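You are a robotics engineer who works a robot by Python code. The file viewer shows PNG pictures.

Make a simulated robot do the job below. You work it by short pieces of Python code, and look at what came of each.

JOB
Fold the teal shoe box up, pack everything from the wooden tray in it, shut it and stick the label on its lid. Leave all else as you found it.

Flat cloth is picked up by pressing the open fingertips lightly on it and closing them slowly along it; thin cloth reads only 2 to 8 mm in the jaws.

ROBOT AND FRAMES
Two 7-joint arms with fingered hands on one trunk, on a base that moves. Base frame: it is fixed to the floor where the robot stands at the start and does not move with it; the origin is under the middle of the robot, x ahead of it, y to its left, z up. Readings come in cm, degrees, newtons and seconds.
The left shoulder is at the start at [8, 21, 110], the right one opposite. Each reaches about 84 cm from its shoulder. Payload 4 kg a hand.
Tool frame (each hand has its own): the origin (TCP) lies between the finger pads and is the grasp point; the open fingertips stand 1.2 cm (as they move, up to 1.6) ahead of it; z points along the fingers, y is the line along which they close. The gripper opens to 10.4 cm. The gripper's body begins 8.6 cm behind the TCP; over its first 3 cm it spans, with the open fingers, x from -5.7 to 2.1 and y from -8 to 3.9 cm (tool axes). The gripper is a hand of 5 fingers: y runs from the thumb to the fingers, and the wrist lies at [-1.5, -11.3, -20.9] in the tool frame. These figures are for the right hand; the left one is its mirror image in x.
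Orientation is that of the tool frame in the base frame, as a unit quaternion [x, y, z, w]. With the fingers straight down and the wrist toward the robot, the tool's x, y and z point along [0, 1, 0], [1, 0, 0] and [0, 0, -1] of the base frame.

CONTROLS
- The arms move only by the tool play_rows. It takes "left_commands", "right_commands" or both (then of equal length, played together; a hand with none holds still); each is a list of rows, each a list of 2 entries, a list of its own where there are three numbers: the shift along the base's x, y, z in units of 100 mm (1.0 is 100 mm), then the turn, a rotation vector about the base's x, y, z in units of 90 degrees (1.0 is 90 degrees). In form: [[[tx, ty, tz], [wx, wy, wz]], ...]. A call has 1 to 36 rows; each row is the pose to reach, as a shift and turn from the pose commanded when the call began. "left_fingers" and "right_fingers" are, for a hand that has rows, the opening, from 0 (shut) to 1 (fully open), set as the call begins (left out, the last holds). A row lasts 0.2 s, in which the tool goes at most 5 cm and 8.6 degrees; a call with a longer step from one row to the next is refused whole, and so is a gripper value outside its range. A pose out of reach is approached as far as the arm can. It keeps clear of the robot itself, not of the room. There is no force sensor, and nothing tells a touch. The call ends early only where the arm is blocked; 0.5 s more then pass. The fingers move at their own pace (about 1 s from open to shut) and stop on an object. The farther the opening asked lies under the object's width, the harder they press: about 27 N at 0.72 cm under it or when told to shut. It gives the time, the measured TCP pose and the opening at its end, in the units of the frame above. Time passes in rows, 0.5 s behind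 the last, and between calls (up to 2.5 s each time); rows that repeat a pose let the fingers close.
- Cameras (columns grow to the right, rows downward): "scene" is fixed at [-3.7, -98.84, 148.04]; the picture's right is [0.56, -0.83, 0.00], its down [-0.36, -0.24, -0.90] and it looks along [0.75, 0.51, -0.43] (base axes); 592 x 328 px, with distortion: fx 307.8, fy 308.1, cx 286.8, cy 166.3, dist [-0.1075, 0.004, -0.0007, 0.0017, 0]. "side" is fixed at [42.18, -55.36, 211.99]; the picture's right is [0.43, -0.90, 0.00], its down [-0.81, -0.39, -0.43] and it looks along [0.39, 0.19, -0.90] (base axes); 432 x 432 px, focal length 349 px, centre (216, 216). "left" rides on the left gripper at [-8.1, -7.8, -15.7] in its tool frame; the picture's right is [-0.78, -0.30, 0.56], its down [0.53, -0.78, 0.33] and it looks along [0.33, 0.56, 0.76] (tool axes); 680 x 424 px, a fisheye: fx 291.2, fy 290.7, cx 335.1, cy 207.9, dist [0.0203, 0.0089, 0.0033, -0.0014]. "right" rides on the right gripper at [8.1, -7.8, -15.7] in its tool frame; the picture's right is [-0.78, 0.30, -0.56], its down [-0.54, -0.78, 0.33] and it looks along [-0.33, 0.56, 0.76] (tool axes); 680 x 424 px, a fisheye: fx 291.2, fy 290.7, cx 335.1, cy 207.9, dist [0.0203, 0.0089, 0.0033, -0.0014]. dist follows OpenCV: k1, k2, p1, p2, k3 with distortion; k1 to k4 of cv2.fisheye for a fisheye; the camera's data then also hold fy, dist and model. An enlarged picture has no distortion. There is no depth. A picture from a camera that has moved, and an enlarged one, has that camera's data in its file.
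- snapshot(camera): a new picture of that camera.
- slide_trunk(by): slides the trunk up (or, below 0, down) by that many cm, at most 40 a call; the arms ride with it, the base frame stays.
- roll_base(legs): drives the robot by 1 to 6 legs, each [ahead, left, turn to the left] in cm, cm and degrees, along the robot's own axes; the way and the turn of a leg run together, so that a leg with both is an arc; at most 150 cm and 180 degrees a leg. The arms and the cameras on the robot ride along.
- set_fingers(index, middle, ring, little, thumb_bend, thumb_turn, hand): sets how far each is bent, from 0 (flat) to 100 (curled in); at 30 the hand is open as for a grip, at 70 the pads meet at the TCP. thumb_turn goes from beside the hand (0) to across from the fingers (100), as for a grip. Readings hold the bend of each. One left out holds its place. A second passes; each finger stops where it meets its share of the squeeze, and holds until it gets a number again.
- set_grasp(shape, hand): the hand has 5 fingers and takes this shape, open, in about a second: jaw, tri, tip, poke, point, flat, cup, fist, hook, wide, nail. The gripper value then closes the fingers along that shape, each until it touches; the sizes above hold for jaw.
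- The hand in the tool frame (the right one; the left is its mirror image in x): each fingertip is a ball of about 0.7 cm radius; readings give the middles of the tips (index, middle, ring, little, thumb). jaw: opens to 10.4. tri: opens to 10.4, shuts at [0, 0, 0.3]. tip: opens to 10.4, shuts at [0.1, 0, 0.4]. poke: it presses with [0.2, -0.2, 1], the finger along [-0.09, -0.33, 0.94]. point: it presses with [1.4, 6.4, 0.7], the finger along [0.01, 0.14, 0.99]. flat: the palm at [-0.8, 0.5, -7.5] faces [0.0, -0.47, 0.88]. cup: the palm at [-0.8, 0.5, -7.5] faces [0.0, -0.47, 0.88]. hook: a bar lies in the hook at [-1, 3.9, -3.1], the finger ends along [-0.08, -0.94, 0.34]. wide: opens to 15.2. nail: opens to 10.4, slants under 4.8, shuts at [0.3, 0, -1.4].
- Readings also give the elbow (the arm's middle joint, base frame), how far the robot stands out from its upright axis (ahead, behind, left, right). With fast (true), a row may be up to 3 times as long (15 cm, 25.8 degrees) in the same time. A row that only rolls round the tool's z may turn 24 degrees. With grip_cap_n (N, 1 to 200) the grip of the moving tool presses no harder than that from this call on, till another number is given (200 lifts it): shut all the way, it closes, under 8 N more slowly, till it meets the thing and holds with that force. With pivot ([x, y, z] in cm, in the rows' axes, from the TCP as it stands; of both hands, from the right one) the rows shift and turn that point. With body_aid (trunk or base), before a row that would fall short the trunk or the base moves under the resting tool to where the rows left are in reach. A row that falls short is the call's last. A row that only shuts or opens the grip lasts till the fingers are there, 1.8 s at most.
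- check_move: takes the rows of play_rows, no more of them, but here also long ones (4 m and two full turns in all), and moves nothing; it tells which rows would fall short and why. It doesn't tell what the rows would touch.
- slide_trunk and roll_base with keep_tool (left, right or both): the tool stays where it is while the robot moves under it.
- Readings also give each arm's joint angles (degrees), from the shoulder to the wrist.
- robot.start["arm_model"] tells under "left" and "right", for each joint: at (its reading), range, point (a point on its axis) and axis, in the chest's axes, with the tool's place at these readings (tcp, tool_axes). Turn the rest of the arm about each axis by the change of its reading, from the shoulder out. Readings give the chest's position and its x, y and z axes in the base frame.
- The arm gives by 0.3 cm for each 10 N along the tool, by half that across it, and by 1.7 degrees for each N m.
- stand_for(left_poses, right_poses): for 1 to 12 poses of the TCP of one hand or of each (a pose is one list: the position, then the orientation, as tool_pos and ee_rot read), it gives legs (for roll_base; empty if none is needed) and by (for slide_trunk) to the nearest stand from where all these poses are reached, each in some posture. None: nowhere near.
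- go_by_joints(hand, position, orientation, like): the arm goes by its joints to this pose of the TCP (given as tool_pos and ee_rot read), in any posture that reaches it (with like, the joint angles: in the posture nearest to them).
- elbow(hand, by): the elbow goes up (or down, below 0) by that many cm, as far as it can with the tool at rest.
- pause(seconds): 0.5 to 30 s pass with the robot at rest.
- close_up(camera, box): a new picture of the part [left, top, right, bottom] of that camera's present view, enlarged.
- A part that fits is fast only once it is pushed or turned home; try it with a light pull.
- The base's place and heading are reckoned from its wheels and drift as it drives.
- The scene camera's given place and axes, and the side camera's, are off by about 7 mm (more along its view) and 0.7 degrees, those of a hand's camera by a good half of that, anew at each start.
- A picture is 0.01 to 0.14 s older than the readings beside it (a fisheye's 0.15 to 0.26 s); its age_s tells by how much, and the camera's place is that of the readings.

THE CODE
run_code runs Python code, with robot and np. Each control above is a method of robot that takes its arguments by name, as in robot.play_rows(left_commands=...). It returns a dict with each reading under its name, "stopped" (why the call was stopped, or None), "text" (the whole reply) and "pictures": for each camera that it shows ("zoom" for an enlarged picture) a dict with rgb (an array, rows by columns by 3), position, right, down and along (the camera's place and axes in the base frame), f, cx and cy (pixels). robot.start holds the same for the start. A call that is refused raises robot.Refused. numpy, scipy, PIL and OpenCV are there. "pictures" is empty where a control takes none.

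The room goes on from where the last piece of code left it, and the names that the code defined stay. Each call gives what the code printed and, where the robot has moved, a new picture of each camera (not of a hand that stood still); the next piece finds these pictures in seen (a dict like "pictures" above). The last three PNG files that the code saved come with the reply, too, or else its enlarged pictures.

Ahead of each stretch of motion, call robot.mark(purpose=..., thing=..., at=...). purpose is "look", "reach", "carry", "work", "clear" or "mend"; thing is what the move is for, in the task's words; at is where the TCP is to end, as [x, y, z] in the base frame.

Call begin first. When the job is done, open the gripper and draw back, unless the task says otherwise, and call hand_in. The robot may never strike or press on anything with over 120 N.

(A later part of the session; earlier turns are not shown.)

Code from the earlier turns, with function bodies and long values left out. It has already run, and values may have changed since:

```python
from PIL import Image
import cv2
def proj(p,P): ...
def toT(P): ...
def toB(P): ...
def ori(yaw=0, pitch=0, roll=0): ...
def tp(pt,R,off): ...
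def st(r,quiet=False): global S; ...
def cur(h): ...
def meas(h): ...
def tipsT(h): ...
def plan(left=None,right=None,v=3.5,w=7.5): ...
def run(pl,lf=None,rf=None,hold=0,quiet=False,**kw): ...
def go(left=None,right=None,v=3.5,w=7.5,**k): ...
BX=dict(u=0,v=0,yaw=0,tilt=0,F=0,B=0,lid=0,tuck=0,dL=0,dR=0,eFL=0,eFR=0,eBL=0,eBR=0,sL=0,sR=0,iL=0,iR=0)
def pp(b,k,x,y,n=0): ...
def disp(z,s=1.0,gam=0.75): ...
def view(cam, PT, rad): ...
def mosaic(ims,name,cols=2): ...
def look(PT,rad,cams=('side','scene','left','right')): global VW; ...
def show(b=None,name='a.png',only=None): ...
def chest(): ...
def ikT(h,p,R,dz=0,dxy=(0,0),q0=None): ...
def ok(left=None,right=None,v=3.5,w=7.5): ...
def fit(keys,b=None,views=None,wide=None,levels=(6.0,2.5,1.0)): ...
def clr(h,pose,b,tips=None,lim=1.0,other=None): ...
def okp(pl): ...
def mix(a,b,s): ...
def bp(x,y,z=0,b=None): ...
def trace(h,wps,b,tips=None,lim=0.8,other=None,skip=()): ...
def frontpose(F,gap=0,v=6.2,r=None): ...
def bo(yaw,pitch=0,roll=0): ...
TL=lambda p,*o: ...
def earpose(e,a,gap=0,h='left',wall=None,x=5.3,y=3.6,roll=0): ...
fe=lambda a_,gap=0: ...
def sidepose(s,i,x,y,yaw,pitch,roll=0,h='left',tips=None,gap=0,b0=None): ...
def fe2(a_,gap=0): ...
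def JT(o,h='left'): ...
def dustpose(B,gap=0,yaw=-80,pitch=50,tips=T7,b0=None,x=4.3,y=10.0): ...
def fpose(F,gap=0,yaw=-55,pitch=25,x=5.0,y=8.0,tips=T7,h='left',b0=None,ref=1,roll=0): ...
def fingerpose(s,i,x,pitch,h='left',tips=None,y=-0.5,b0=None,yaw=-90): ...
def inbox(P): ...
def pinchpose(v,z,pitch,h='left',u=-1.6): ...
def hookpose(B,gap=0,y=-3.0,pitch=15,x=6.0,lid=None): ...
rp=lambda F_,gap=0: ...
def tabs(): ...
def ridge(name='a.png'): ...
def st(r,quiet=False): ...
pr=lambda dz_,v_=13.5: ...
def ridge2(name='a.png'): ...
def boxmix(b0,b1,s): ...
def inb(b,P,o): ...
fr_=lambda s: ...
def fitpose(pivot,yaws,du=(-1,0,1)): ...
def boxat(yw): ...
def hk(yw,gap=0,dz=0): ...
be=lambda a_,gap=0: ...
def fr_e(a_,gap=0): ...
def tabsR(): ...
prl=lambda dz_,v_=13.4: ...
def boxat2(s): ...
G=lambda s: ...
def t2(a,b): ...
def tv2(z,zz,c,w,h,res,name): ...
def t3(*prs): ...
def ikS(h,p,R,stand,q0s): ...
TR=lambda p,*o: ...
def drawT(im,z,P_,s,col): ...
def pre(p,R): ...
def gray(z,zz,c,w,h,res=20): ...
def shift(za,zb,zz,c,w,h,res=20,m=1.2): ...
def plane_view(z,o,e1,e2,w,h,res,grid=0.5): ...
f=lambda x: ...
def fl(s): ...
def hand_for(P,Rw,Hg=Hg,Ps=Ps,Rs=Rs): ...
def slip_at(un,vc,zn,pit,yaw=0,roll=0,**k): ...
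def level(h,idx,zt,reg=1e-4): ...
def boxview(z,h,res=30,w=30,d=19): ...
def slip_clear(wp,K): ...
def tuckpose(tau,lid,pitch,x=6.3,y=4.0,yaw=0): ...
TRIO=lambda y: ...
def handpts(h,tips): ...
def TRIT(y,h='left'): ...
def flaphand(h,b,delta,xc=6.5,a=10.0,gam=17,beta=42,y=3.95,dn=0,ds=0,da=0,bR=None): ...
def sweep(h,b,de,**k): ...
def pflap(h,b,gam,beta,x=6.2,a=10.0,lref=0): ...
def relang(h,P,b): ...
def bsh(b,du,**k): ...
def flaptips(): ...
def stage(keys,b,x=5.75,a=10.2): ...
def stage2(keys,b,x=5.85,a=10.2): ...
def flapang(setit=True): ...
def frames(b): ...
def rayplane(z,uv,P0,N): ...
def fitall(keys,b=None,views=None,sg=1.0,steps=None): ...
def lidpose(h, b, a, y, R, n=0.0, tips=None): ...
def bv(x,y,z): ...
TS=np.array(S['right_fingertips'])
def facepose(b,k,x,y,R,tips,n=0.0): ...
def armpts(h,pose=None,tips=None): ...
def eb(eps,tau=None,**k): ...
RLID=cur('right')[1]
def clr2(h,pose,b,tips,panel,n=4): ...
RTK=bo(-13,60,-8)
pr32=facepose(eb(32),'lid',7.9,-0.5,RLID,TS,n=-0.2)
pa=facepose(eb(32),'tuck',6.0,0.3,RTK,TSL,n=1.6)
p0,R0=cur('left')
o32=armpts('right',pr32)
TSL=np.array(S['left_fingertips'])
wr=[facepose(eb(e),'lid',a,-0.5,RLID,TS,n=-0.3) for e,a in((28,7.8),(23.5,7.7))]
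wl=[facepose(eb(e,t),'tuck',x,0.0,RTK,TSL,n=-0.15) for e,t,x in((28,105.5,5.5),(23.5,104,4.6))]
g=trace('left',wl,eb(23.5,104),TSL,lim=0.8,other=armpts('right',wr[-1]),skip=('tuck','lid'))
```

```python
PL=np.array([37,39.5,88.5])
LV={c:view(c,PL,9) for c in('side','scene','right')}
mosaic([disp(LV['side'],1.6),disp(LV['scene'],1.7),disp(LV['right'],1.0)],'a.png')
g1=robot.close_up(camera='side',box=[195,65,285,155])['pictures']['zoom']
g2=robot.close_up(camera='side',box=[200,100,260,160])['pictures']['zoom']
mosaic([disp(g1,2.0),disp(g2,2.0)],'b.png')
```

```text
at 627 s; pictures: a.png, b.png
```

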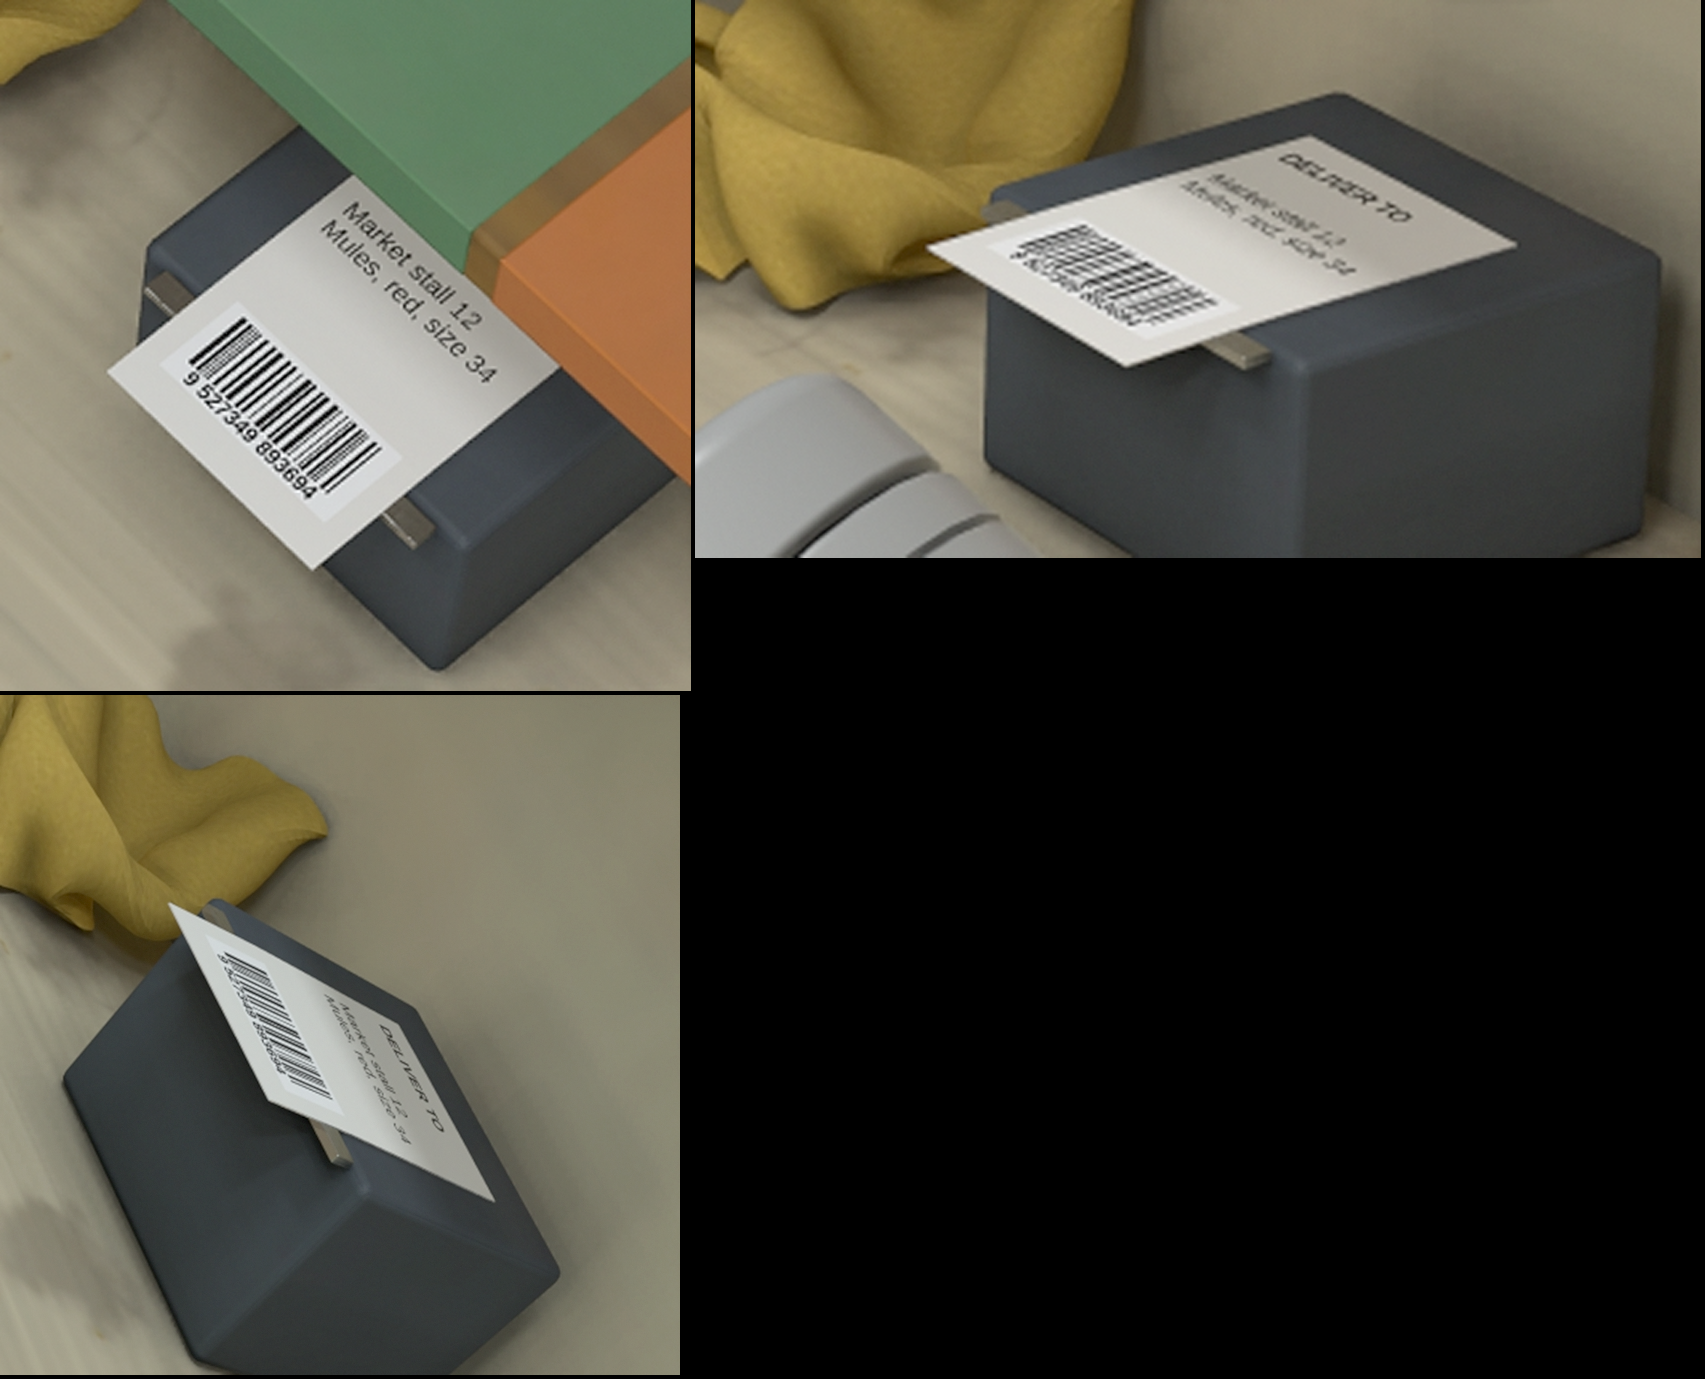

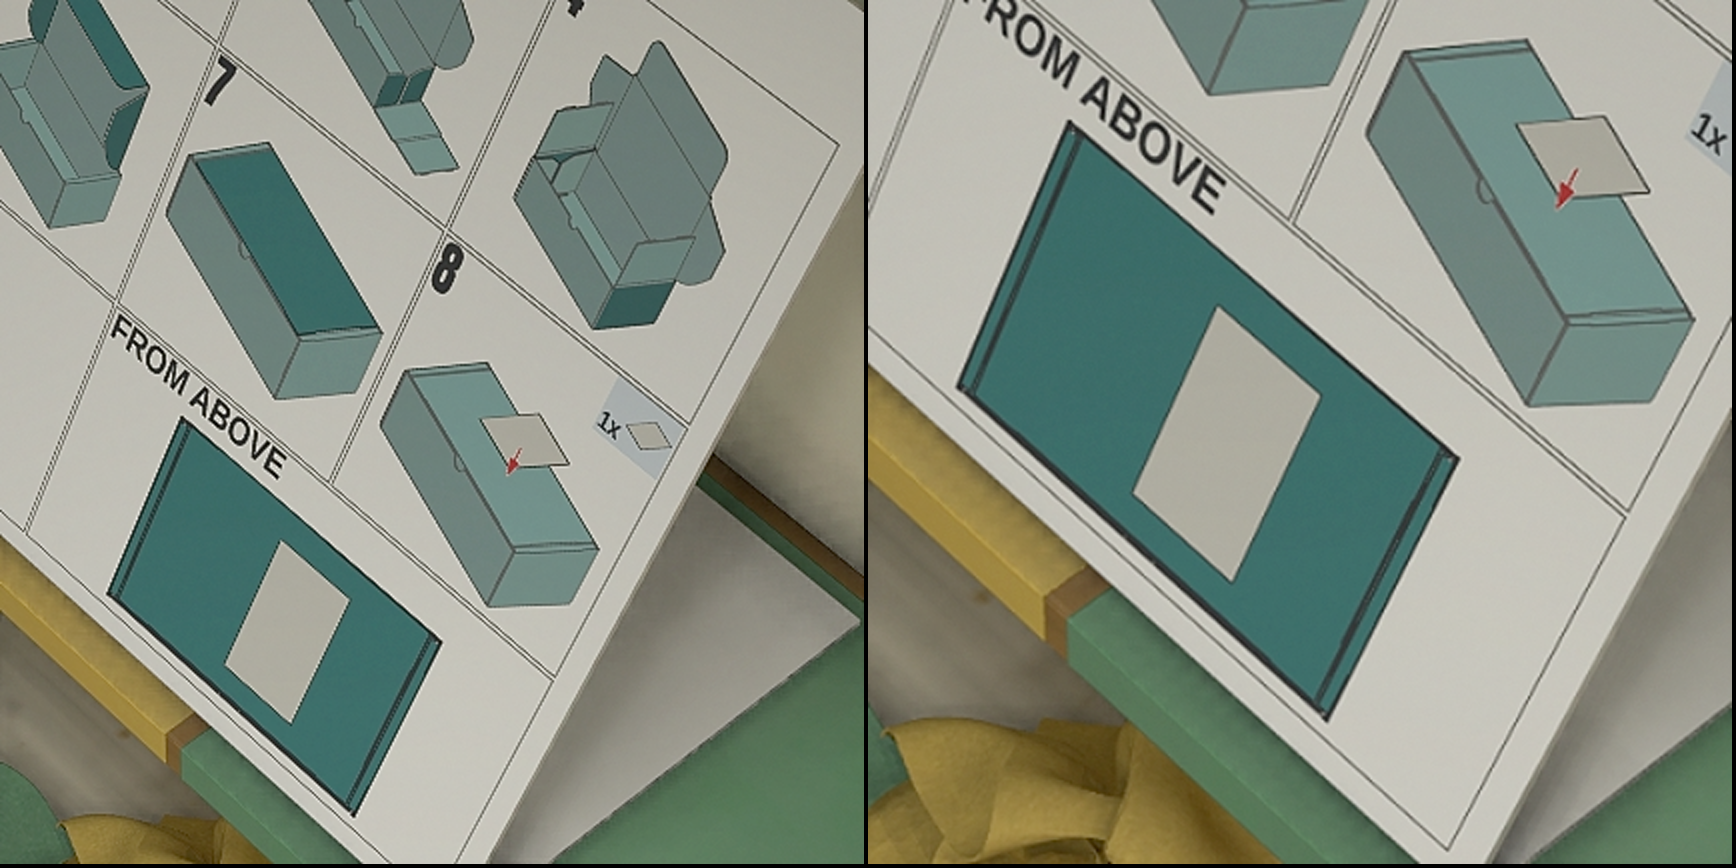

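```python
zs,zc,zr=LV['side'],LV['scene'],LV['right']
C={}
C['nl']=t3((zs,(107,372),1.6),(zc,(926-695,246),1.7),(zr,(169,902-695),1.0))
C['nr']=t3((zs,(314,570),1.6),(zc,(1129-695,367),1.7),(zr,(269,1101-695),1.0))
C['fl']=t3((zc,(1310-695,136),1.7),(zr,(399,1023-695),1.0))
C['fr']=t3((zc,(1518-695,245),1.7),(zr,(495,1202-695),1.0))
C['barR']=t3((zs,(416,546),1.6),(zc,(1250-695,362),1.7),(zr,(337,1161-695),1.0))
C['dispFRtop']=t3((zs,(468,545),1.6),(zc,(1302-695,368),1.7),(zr,(366,1188-695),1.0))
for k,v in C.items(): print(k,v)
for k,uv in dict(nl=((107,372),(926-695,246)),nr=((314,570),(1129-695,367))).items(): print(k,'fixed only',t3((zs,uv[0],1.6),(zc,uv[1],1.7)))
src=np.float32([[1070,121],[1459,459],[1327,720],[957,387]]); dst=np.float32([[8.1,14.2],[8.1,-14.2],[-8.1,-14.2],[-8.1,14.2]])
Hm=cv2.getPerspectiveTransform(src,dst); q=cv2.perspectiveTransform(np.float32([[[1218,306],[1321,396],[1233,583],[1132,493]]]),Hm)[0]; print(q.round(2),q.mean(0))
q=None
for pitch in (50,60,70,80):
    for yaw in (0,-10):
        q,e,mg,pts=ikT('left',np.array([32.8,39.5,89.4]),ori(yaw,pitch),q0=[37,48,-100,80,-62,-60,100]); print(pitch,yaw,np.round(q),round(e,2),round(mg),pts[3].round(),pts[5].round(1))
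print(chest()[0],toT(chest()[0]))
```

```text
nl (array([31.63, 43.44, 89.09]), [0.09, 0.2, 0.2])
nr (array([31.71, 35.81, 89.01]), [0.07, 0.19, 0.18])
fl (array([43.81, 44.16, 88.8 ]), [0.11, 0.11])
fr (array([43.65, 36.27, 88.87]), [0.16, 0.16])
barR (array([34.17, 34.59, 88.93]), [0.05, 0.22, 0.19])
dispFRtop (array([35.1 , 33.81, 88.91]), [0.12, 0.17, 0.17])
nl fixed only (array([31.51, 43.23, 89.42]), [0.01, 0.01])
nr fixed only (array([31.6 , 35.64, 89.32]), [0.01, 0.01])
[[ 5.71  1.82]
 [ 5.71 -5.73]
 [-5.76 -5.82]
 [-5.78  1.83]] [-0.03 -1.97]
50 0 [ 37.  61. -70.  37. -89. -11. 146.] 0.0 26 [-20.  46. 100.] [ 9.5 41.  94.2]
50 -10 [  36.   76. -120.   30.  -91.  -25.  172.] 1.73 0 [-16.  47. 109.] [10.1 45.  94.6]
60 0 [ 35.  63. -90.  30. -93. -31. 169.] 0.0 3 [-18.  46. 101.] [ 9. 41. 90.]
60 -10 [  34.   70. -117.   23.  -94.  -38.  172.] 1.7 0 [-17.  46. 105.] [ 9.6 45.1 90.4]
70 0 [ 26.  61. -96.  14. -95. -46. 172.] 0.67 0 [-17.  42. 101.] [ 9.2 41.  86. ]
70 -10 [  25.   62. -106.    4. -104.  -50.  172.] 2.17 0 [-16.  42. 101.] [ 9.6 45.  86.6]
80 0 [  7.  57. -91.   2. -97. -63. 172.] 14.0 0 [-16.  34.  99.] [ 8.7 30.3 82.2]
80 -10 [   7.   56.  -97.    2. -101.  -68.  172.] 18.01 0 [-16.  34.  98.] [ 7.9 30.2 81. ]
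[ 17.4  -28.66 115.  ] [-52.11  12.14 115.  ]
at 627 s; pictures: none, as the robot has not moved
```

```python
RLB=ori(5,56)
p0,R0=cur('left')
wl=[(p0+bv(-2.5,0.3,0.8),R0),(p0+bv(-5,7,3.0),mix((p0,R0),(p0,RLB),0.2)[1]),(np.array([-9,24,98.0]),mix((p0,R0),(p0,RLB),0.55)[1])]
wr=[facepose(eb(e),'lid',a,-0.5,RLID,TS,n=n) for e,a,n in((12,8.0,-0.35),(-1.0,8.6,-0.4))]
print([inbox(p[0]).round(1).tolist() for p in wr])
pl=plan(wl,None,v=2.0,w=5)['left']; n=len(pl)
pr=plan(None,wr,v=0.4,w=3)['right']; print(n,len(pr))
pr=[cur('right')]*3+pr; m=max(n,len(pr)); pl=pl+[pl[-1]]*(m-n); pr=pr+[pr[-1]]*(m-len(pr))
g=trace('left',wl,eb(21,97),TSL,lim=0.8,other=armpts('right',wr[-1]),skip=('tuck:midT','tuck:thT','tuck:midD')); print(g)
robot.mark(purpose='work',thing='shoe box lid',at=toB(wr[-1][0]).round(1).tolist())
if g and okp({'left':pl,'right':pr}): run({'left':pl,'right':pr})
BX.update(lid=180-BX['B']+0,tuck=85)
look(np.array([BX['u'],BX['v'],88]),20)
fit(['v','yaw','u','lid'],levels=(2.5,1.0)); show(None,'a.png'); show(BX,'b.png'); print(clr('right',meas('right'),BX,lim=3)); print(inbox(tipsT('right')).round(2))
```

```text
[[0.6, -0.6, 11.2], [-0.4, -0.6, 9.2]]
14 13
True
left hand would fall short: row 10, 11 (row 10: joint 3 at its end (1 is at the shoulder); short by 1.8 cm and 2.0 degrees; another posture of the arm reaches the last pose; with body_aid the robot looks for a place from which the rows are in reach)
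left fingertips at the last pose, as now bent (base frame): [[61.7, -35.2, 98.2], [62.3, -33.6, 97.9], [58.2, -29.0, 101.1], [58.5, -27.7, 101.1], [61.8, -34.3, 97.8]]
right fingertips at the last pose, as now bent (base frame): [[59.2, -56.0, 91.0], [59.7, -57.5, 91.1], [59.0, -59.6, 97.7], [59.3, -60.8, 98.2], [59.2, -56.8, 91.2]]
{'v': 2.57, 'yaw': -12.97, 'u': -2.37, 'lid': 95.75}

[[ 1.02  0.01 12.63]
 [ 2.41 -0.83 12.87]
 [ 3.02 -2.98 19.41]
 [ 3.98 -3.79 19.96]
 [ 1.55 -0.45 12.9 ]]
at 627 s; pictures: scene, side, a.png, b.png
```

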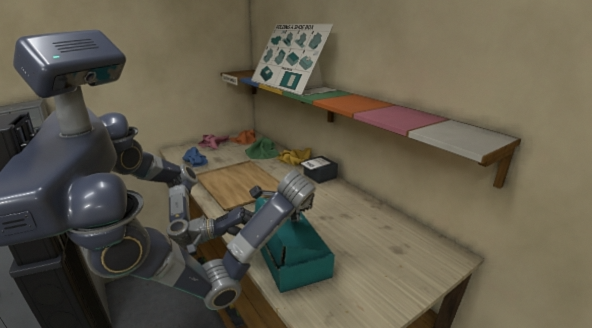

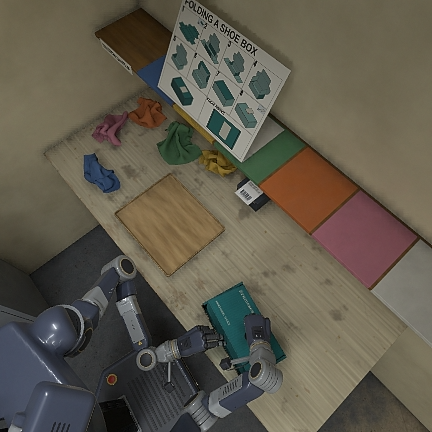

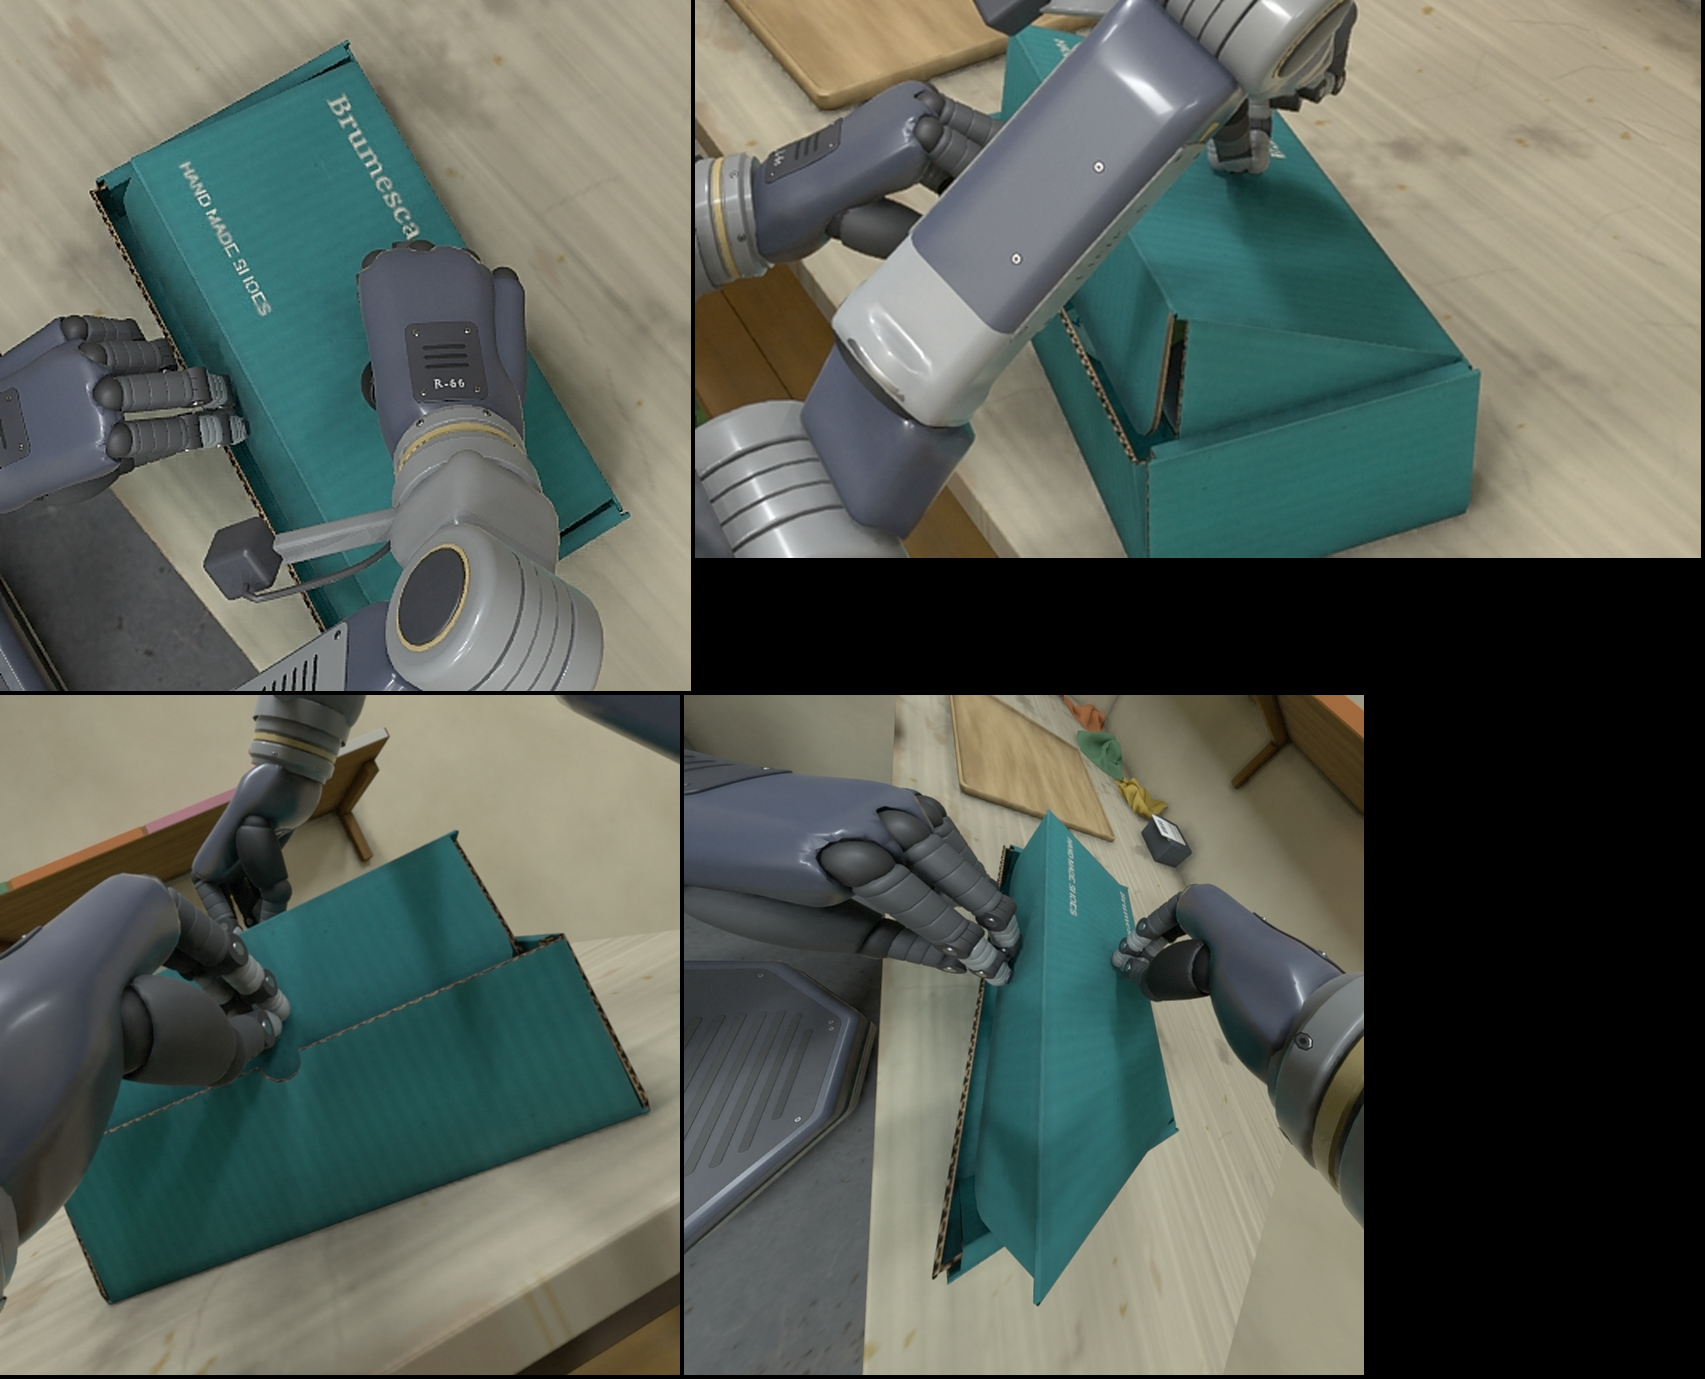

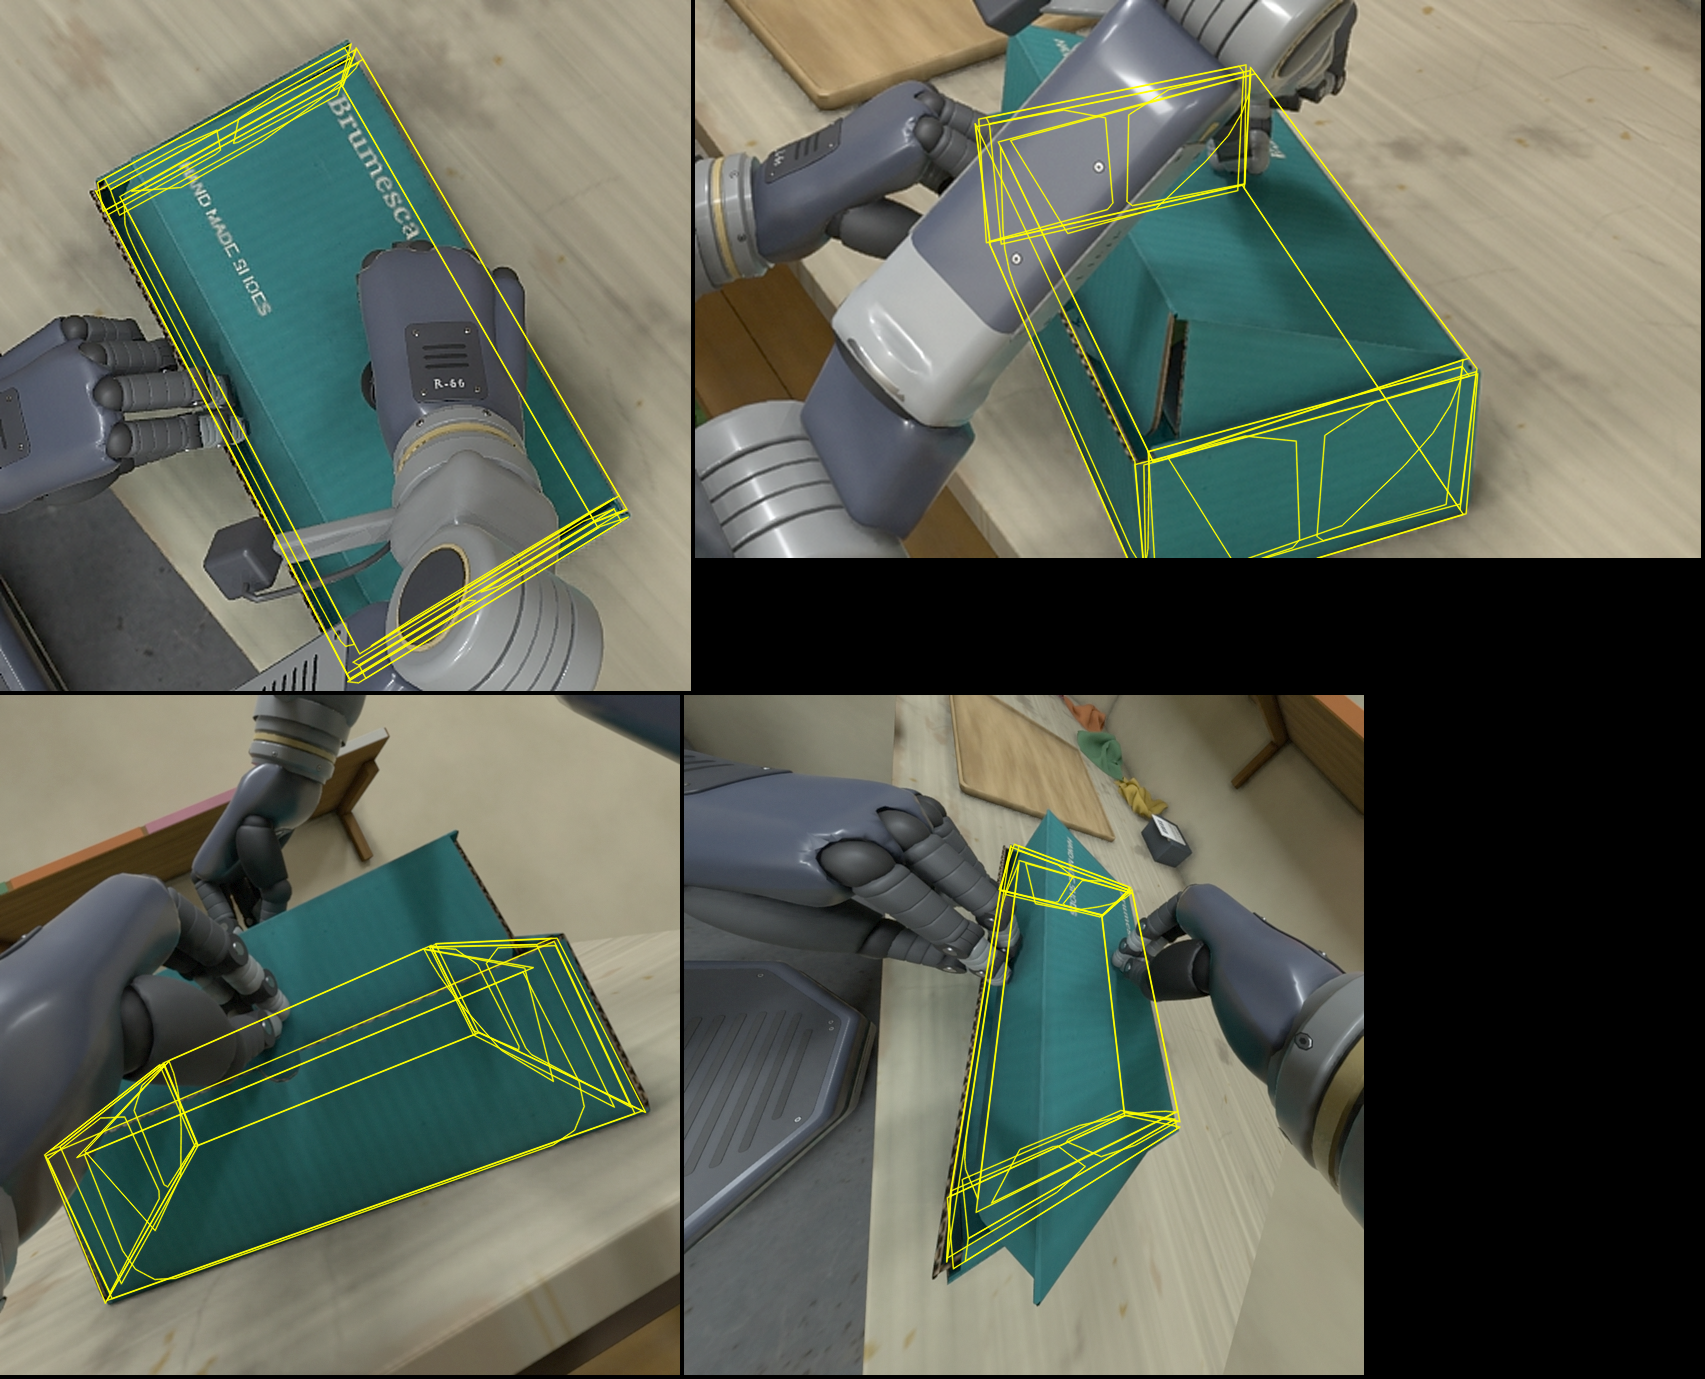

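```python
BX.update(lid=70.9,tuck=102)
p0,R0=cur('left'); LAB=np.array([32.9,39.55,89.2])
def lpath(RLB):
    pre=tp(LAB+[-5,0,0.6],RLB,[0,0,0.33]); g_=tp(LAB,RLB,[0,0,0.33])
    return [(p0+bv(-2.2,0.5,0.9),R0),(p0+bv(-3.0,5,4.5),R0),(np.array([-3,19,101.0]),mix((p0,R0),pre,0.25)[1]),(np.array([12,33,98.0]),mix((p0,R0),pre,0.7)[1]),(np.array([22,38.5,92.5]),RLB),pre,g_]
for yaw,pitch in((5,56),(0,56),(10,58)):
    W=lpath(ori(yaw,pitch)); print(yaw,pitch,ok(W))
print(trace('left',W[:4],lambda s:eb(21 if s<0.3 else 10,97),TSL,lim=1.0,other=armpts('right',wr[-1])))
q=None
for p in W:
    q,e,mg,pts=ikT('left',*p,q0=q); print(np.round(q),round(e,2),round(mg),pts[3].round(),pts[5].round())
```

```text
5 56 True
0 56 True
10 58 True
   l 0 / 24 F:thT 0.9o, tuck:midT 0.1o
True
[  48.   41. -134.  119.  -69.  -77.  102.] 0.0 13 [-26.  46.  93.] [-33.  17.  94.]
[  57.   51. -138.  129.  -67.  -76.  102.] 0.0 9 [-26.  51.  97.] [-33.  22.  97.]
[  76.   56. -121.  131.  -50.  -56.   97.] 0.0 16 [-33.  56.  99.] [-25.  27. 102.]
[ 75.  31. -81. 104. -33. -25.  63.] 0.0 32 [-37.  47.  89.] [-12.  35.  99.]
[ 38.  28. -36.  75. -63. -16.  77.] 0.0 69 [-31.  39.  88.] [-2. 36. 94.]
[ 37.  41. -47.  55. -85. -20. 114.] 0.0 53 [-26.  42.  92.] [ 4. 37. 91.]
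[ 31.  55. -63.  35. -85. -27. 136.] 0.0 33 [-20.  43.  97.] [ 9. 37. 91.]
at 627 s; pictures: scene, side
```

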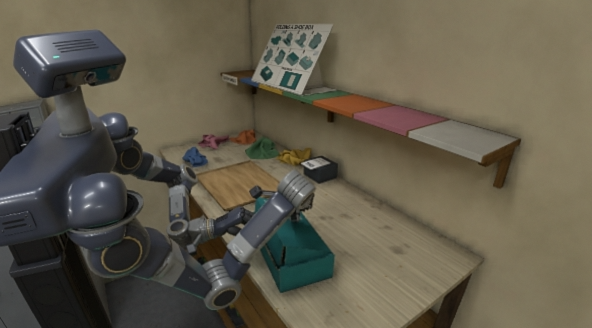

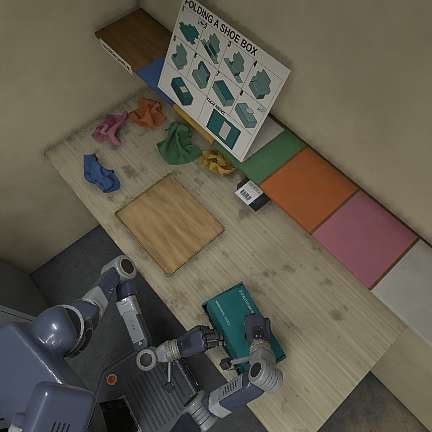

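```python
RLB=ori(5,56); W=lpath(RLB); wl=W[:5]
pl=plan(wl,None,v=2.6,w=5)['left']; n=len(pl)
pr=plan(None,wr,v=0.35,w=3)['right']; print(n,len(pr))
pr=[cur('right')]*3+pr; m=max(n,len(pr)); pl=pl+[pl[-1]]*(m-n); pr=pr+[pr[-1]]*(m-len(pr))
bad=False
for i,q in enumerate(pl):
    s=clr('left',q,eb(21,97),TRIT(1.6 if i<4 else 2.4,'left'),1.0,armpts('right',pr[i]))
    if s: print(i,s)
robot.mark(purpose='work',thing='shoe box lid',at=toB(wr[-1][0]).round(1).tolist())
if okp({'left':pl,'right':pr}):
    run({'left':pl[:6],'right':pr[:6]},quiet=True) if False else None
    run({'left':pl,'right':pr})
    BX.update(lid=180-BX['B']+0,tuck=85)
    look(np.array([BX['u'],BX['v'],88]),20,cams=('side','scene','right'))
    fit(['v','yaw','u','lid'],levels=(2.5,1.0)); show(None,'a.png'); show(BX,'b.png'); print(clr('right',meas('right'),BX,lim=3)); print(inbox(tipsT('right')).round(2))
```

```text
24 14
0 F:thT 0.4o, lid:midD 0.8i, tuck:midT -0.1o
7 lid:thT 0.9o, tuck:thT 0.9o
t 632.5
  left [22.   38.35 92.48] err [ 0.   -0.15 -0.02] [ 0.  -0.2 -0.1] open 0.01 bend [ 71  72 100 100  72 100] q [  55   77 -117   76  -41  -50  133] elb [-23.  54. 109.]
  right [-2.63  2.18 91.66] err [0.28 0.04 0.46] [-0.1 -0.5 -0.2] open 0.0 bend [ 71  72 100 100  76 100] q [ -19   35   15   98   29 -100  -42] elb [-32.  -7.  89.]
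{'v': 2.65, 'yaw': -11.52, 'u': -3.16, 'lid': 92.62}
lid:indT 0.1o
[[-0.08  0.25  9.39]
 [ 1.5  -0.71  9.47]
 [ 2.04 -2.87 16.01]
 [ 2.98 -3.7  16.56]
 [ 0.7  -0.21  9.66]]
at 633 s; pictures: scene, right, left, side, a.png, b.png
```

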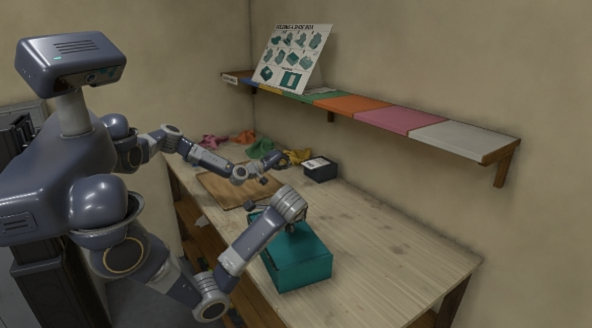

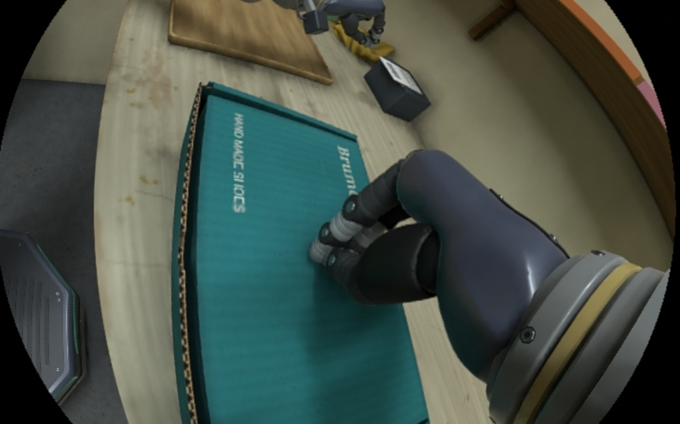

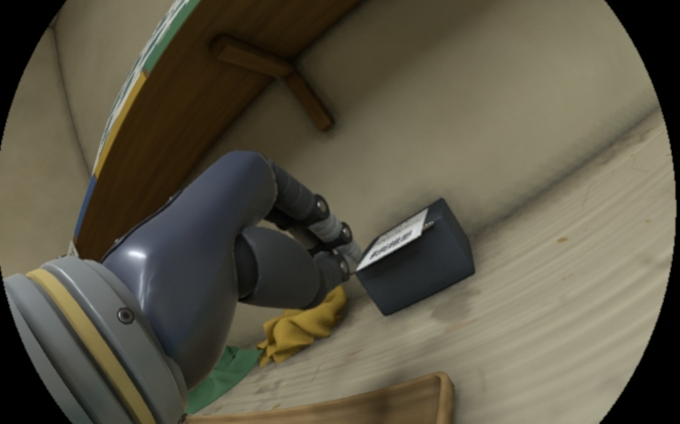

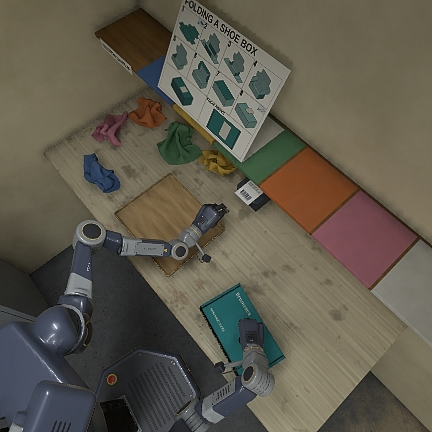

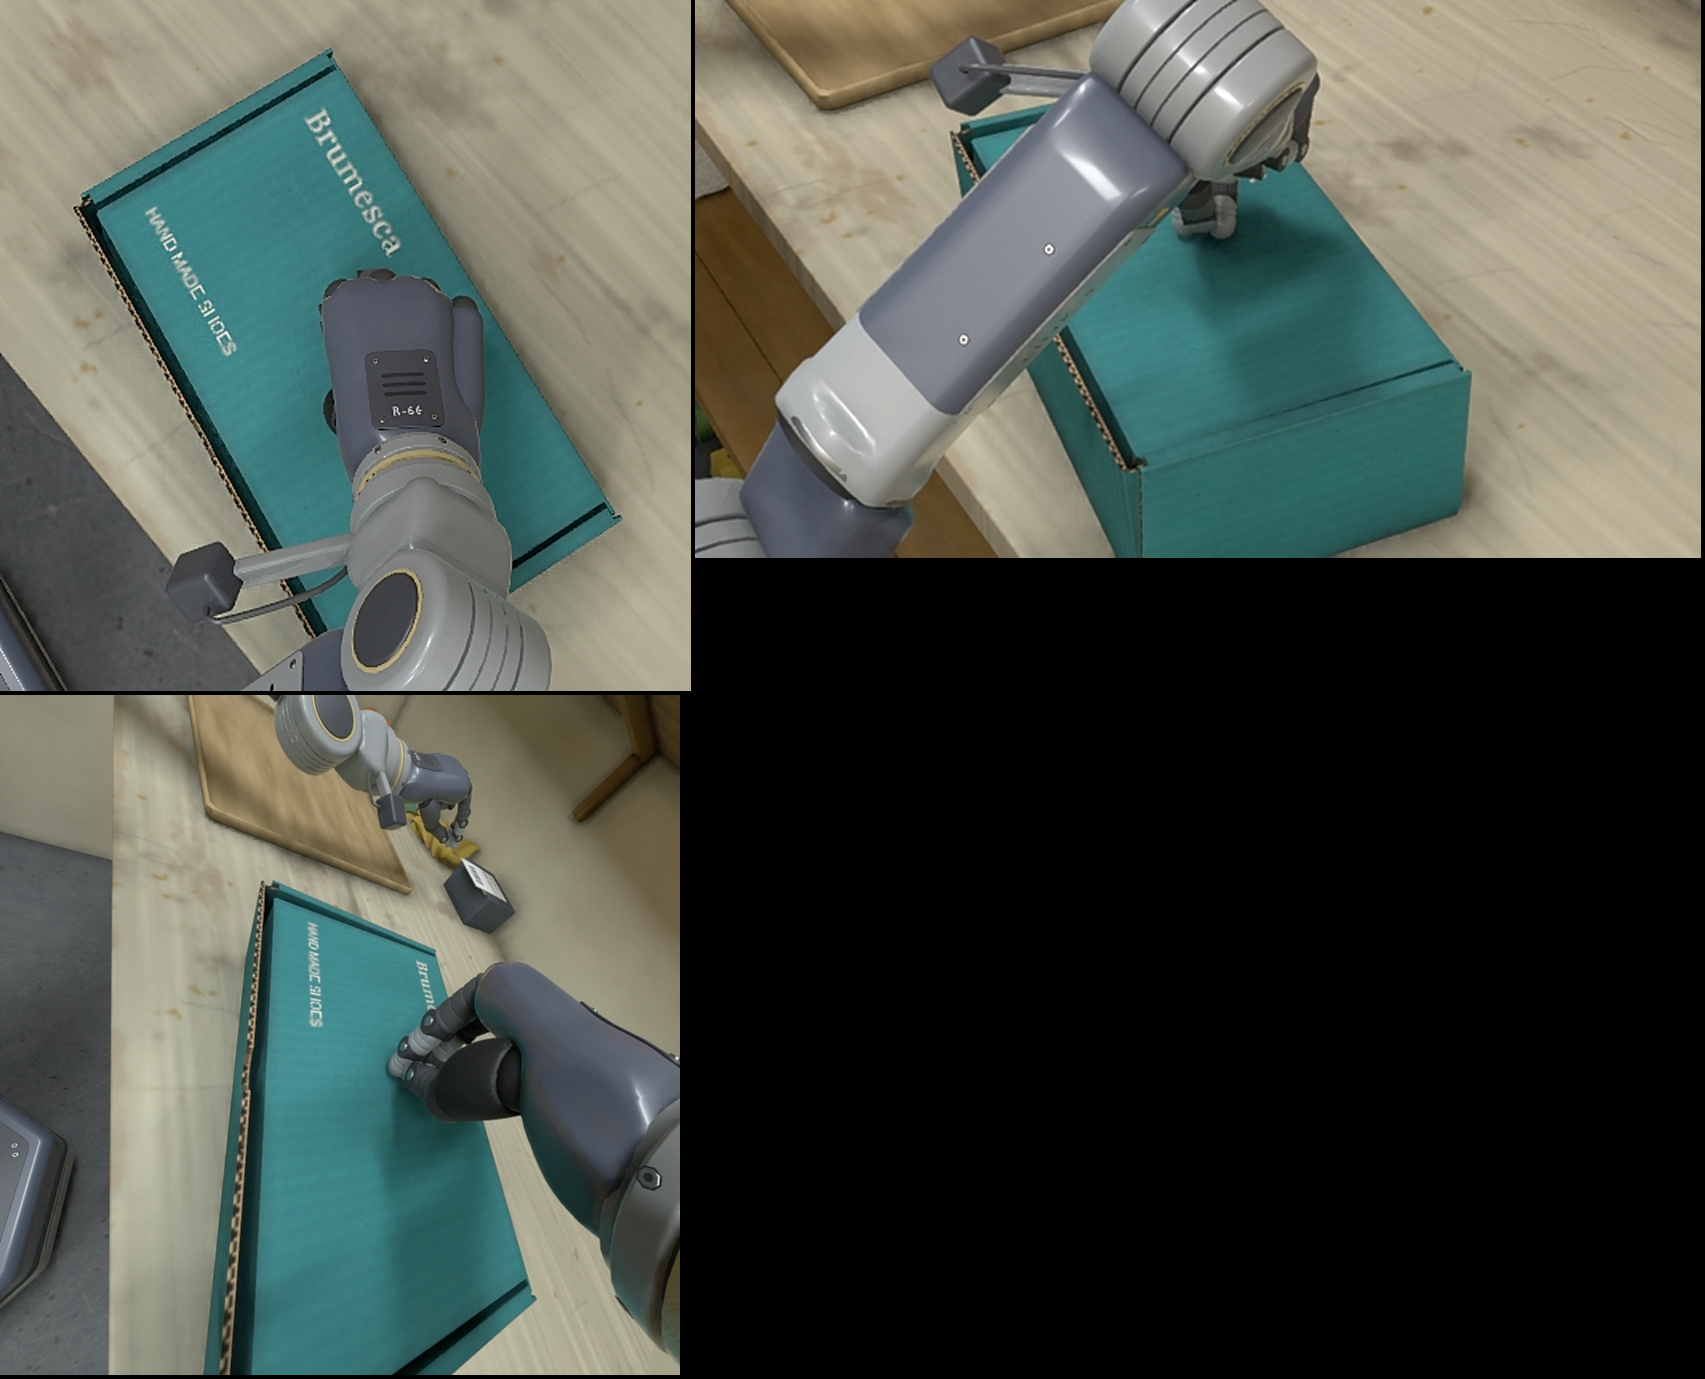

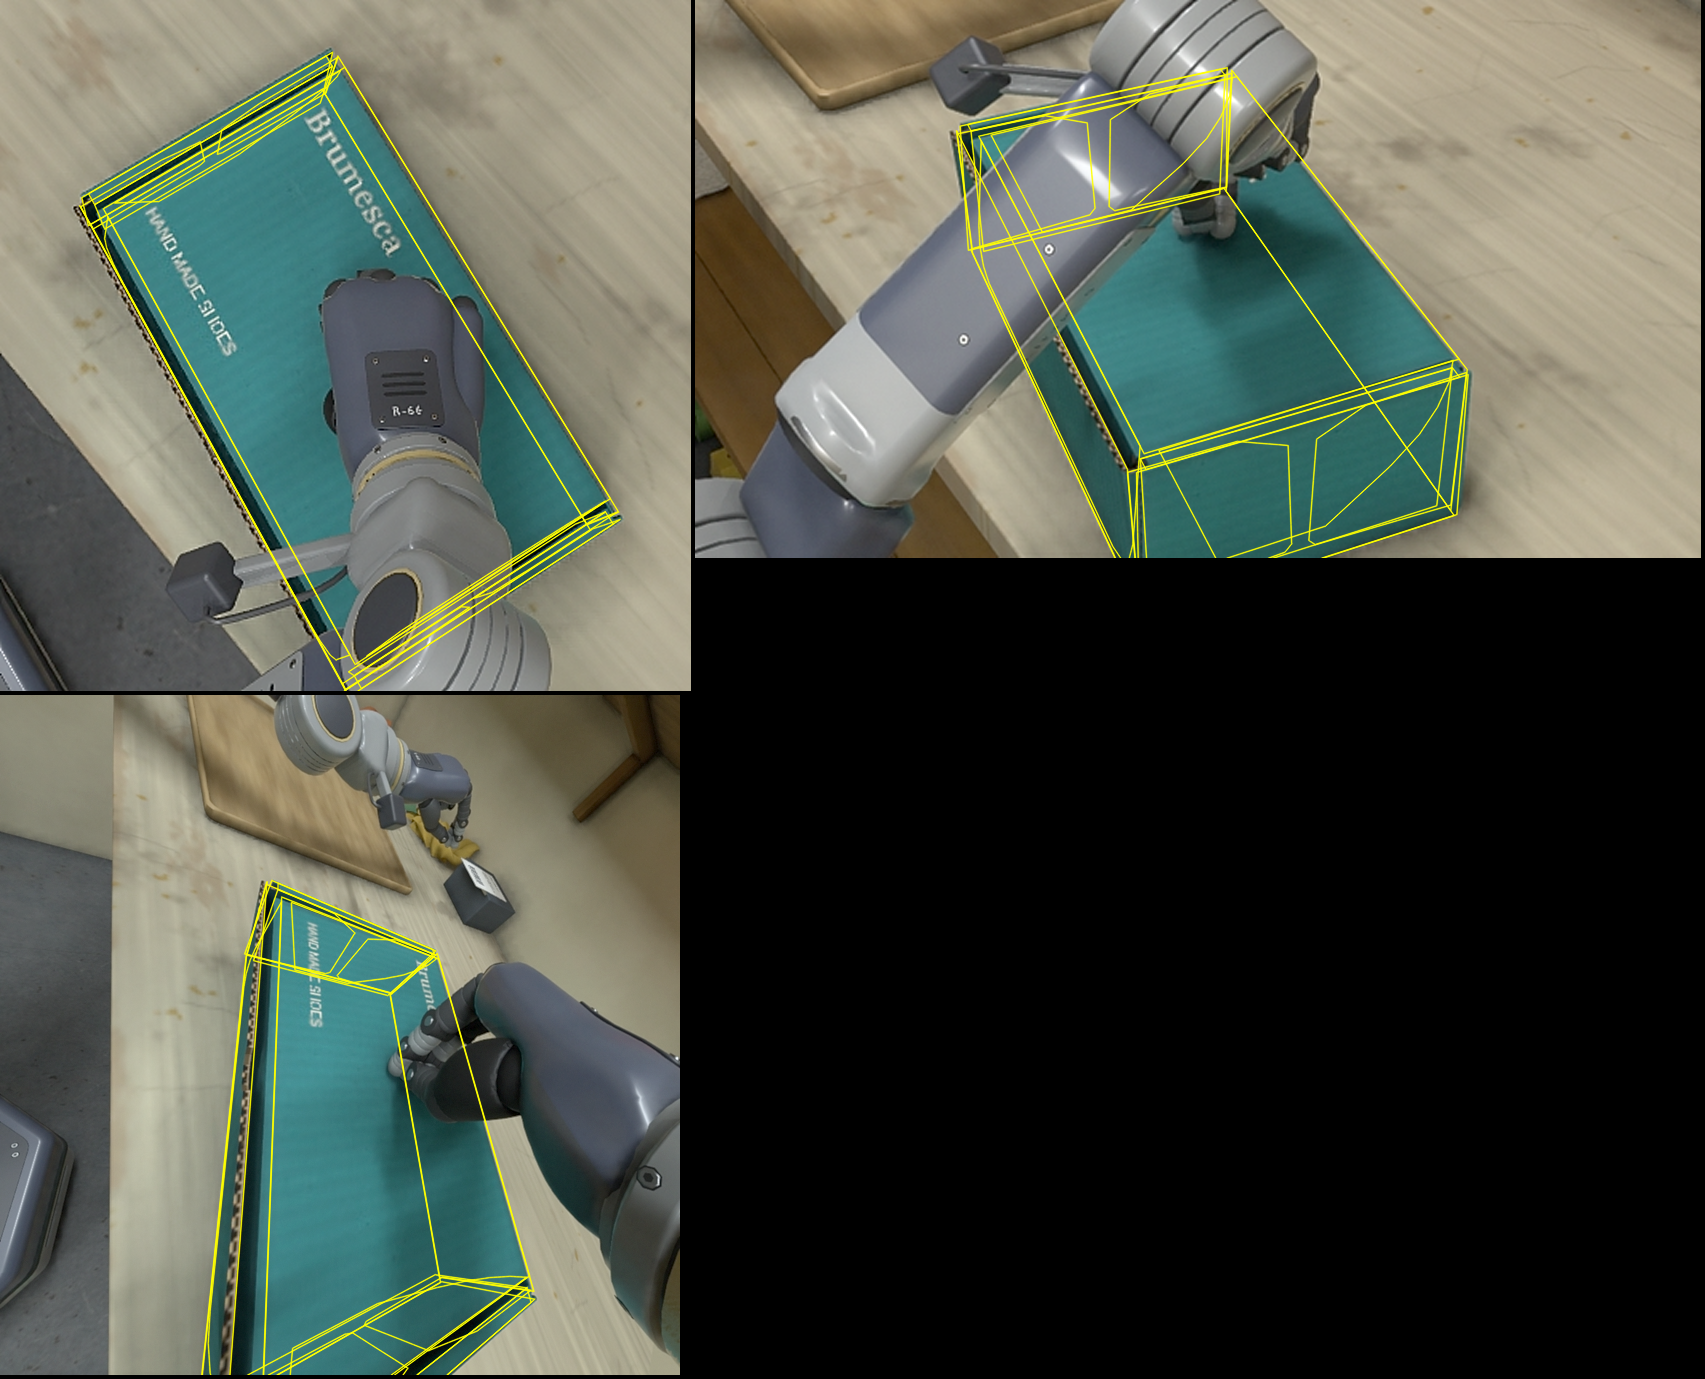

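```python
zl=view('left',np.array([34,39.5,89]),7)
im=disp(zl,1.3).copy()
for k in('nl','nr','fl','fr','barR','dispFRtop'):
    uv=(proj(zl,toB(C[k][0]))[0]+0.5)*1.3-0.5; cv2.circle(im,tuple(uv.round().astype(int)),3,(255,0,0),1); print(k,uv.round(1))
Image.fromarray(im).save('a.png'); print(toT(zl['position']))
```

```text
nl [183.8 569.8]
nr [593.1 353.1]
fl [323.6 371.3]
fr [626.1 194.4]
barR [677.4 272.6]
dispFRtop [724.2 234.2]
[ 5.69 29.43 94.94]
at 633 s; pictures: a.png
```

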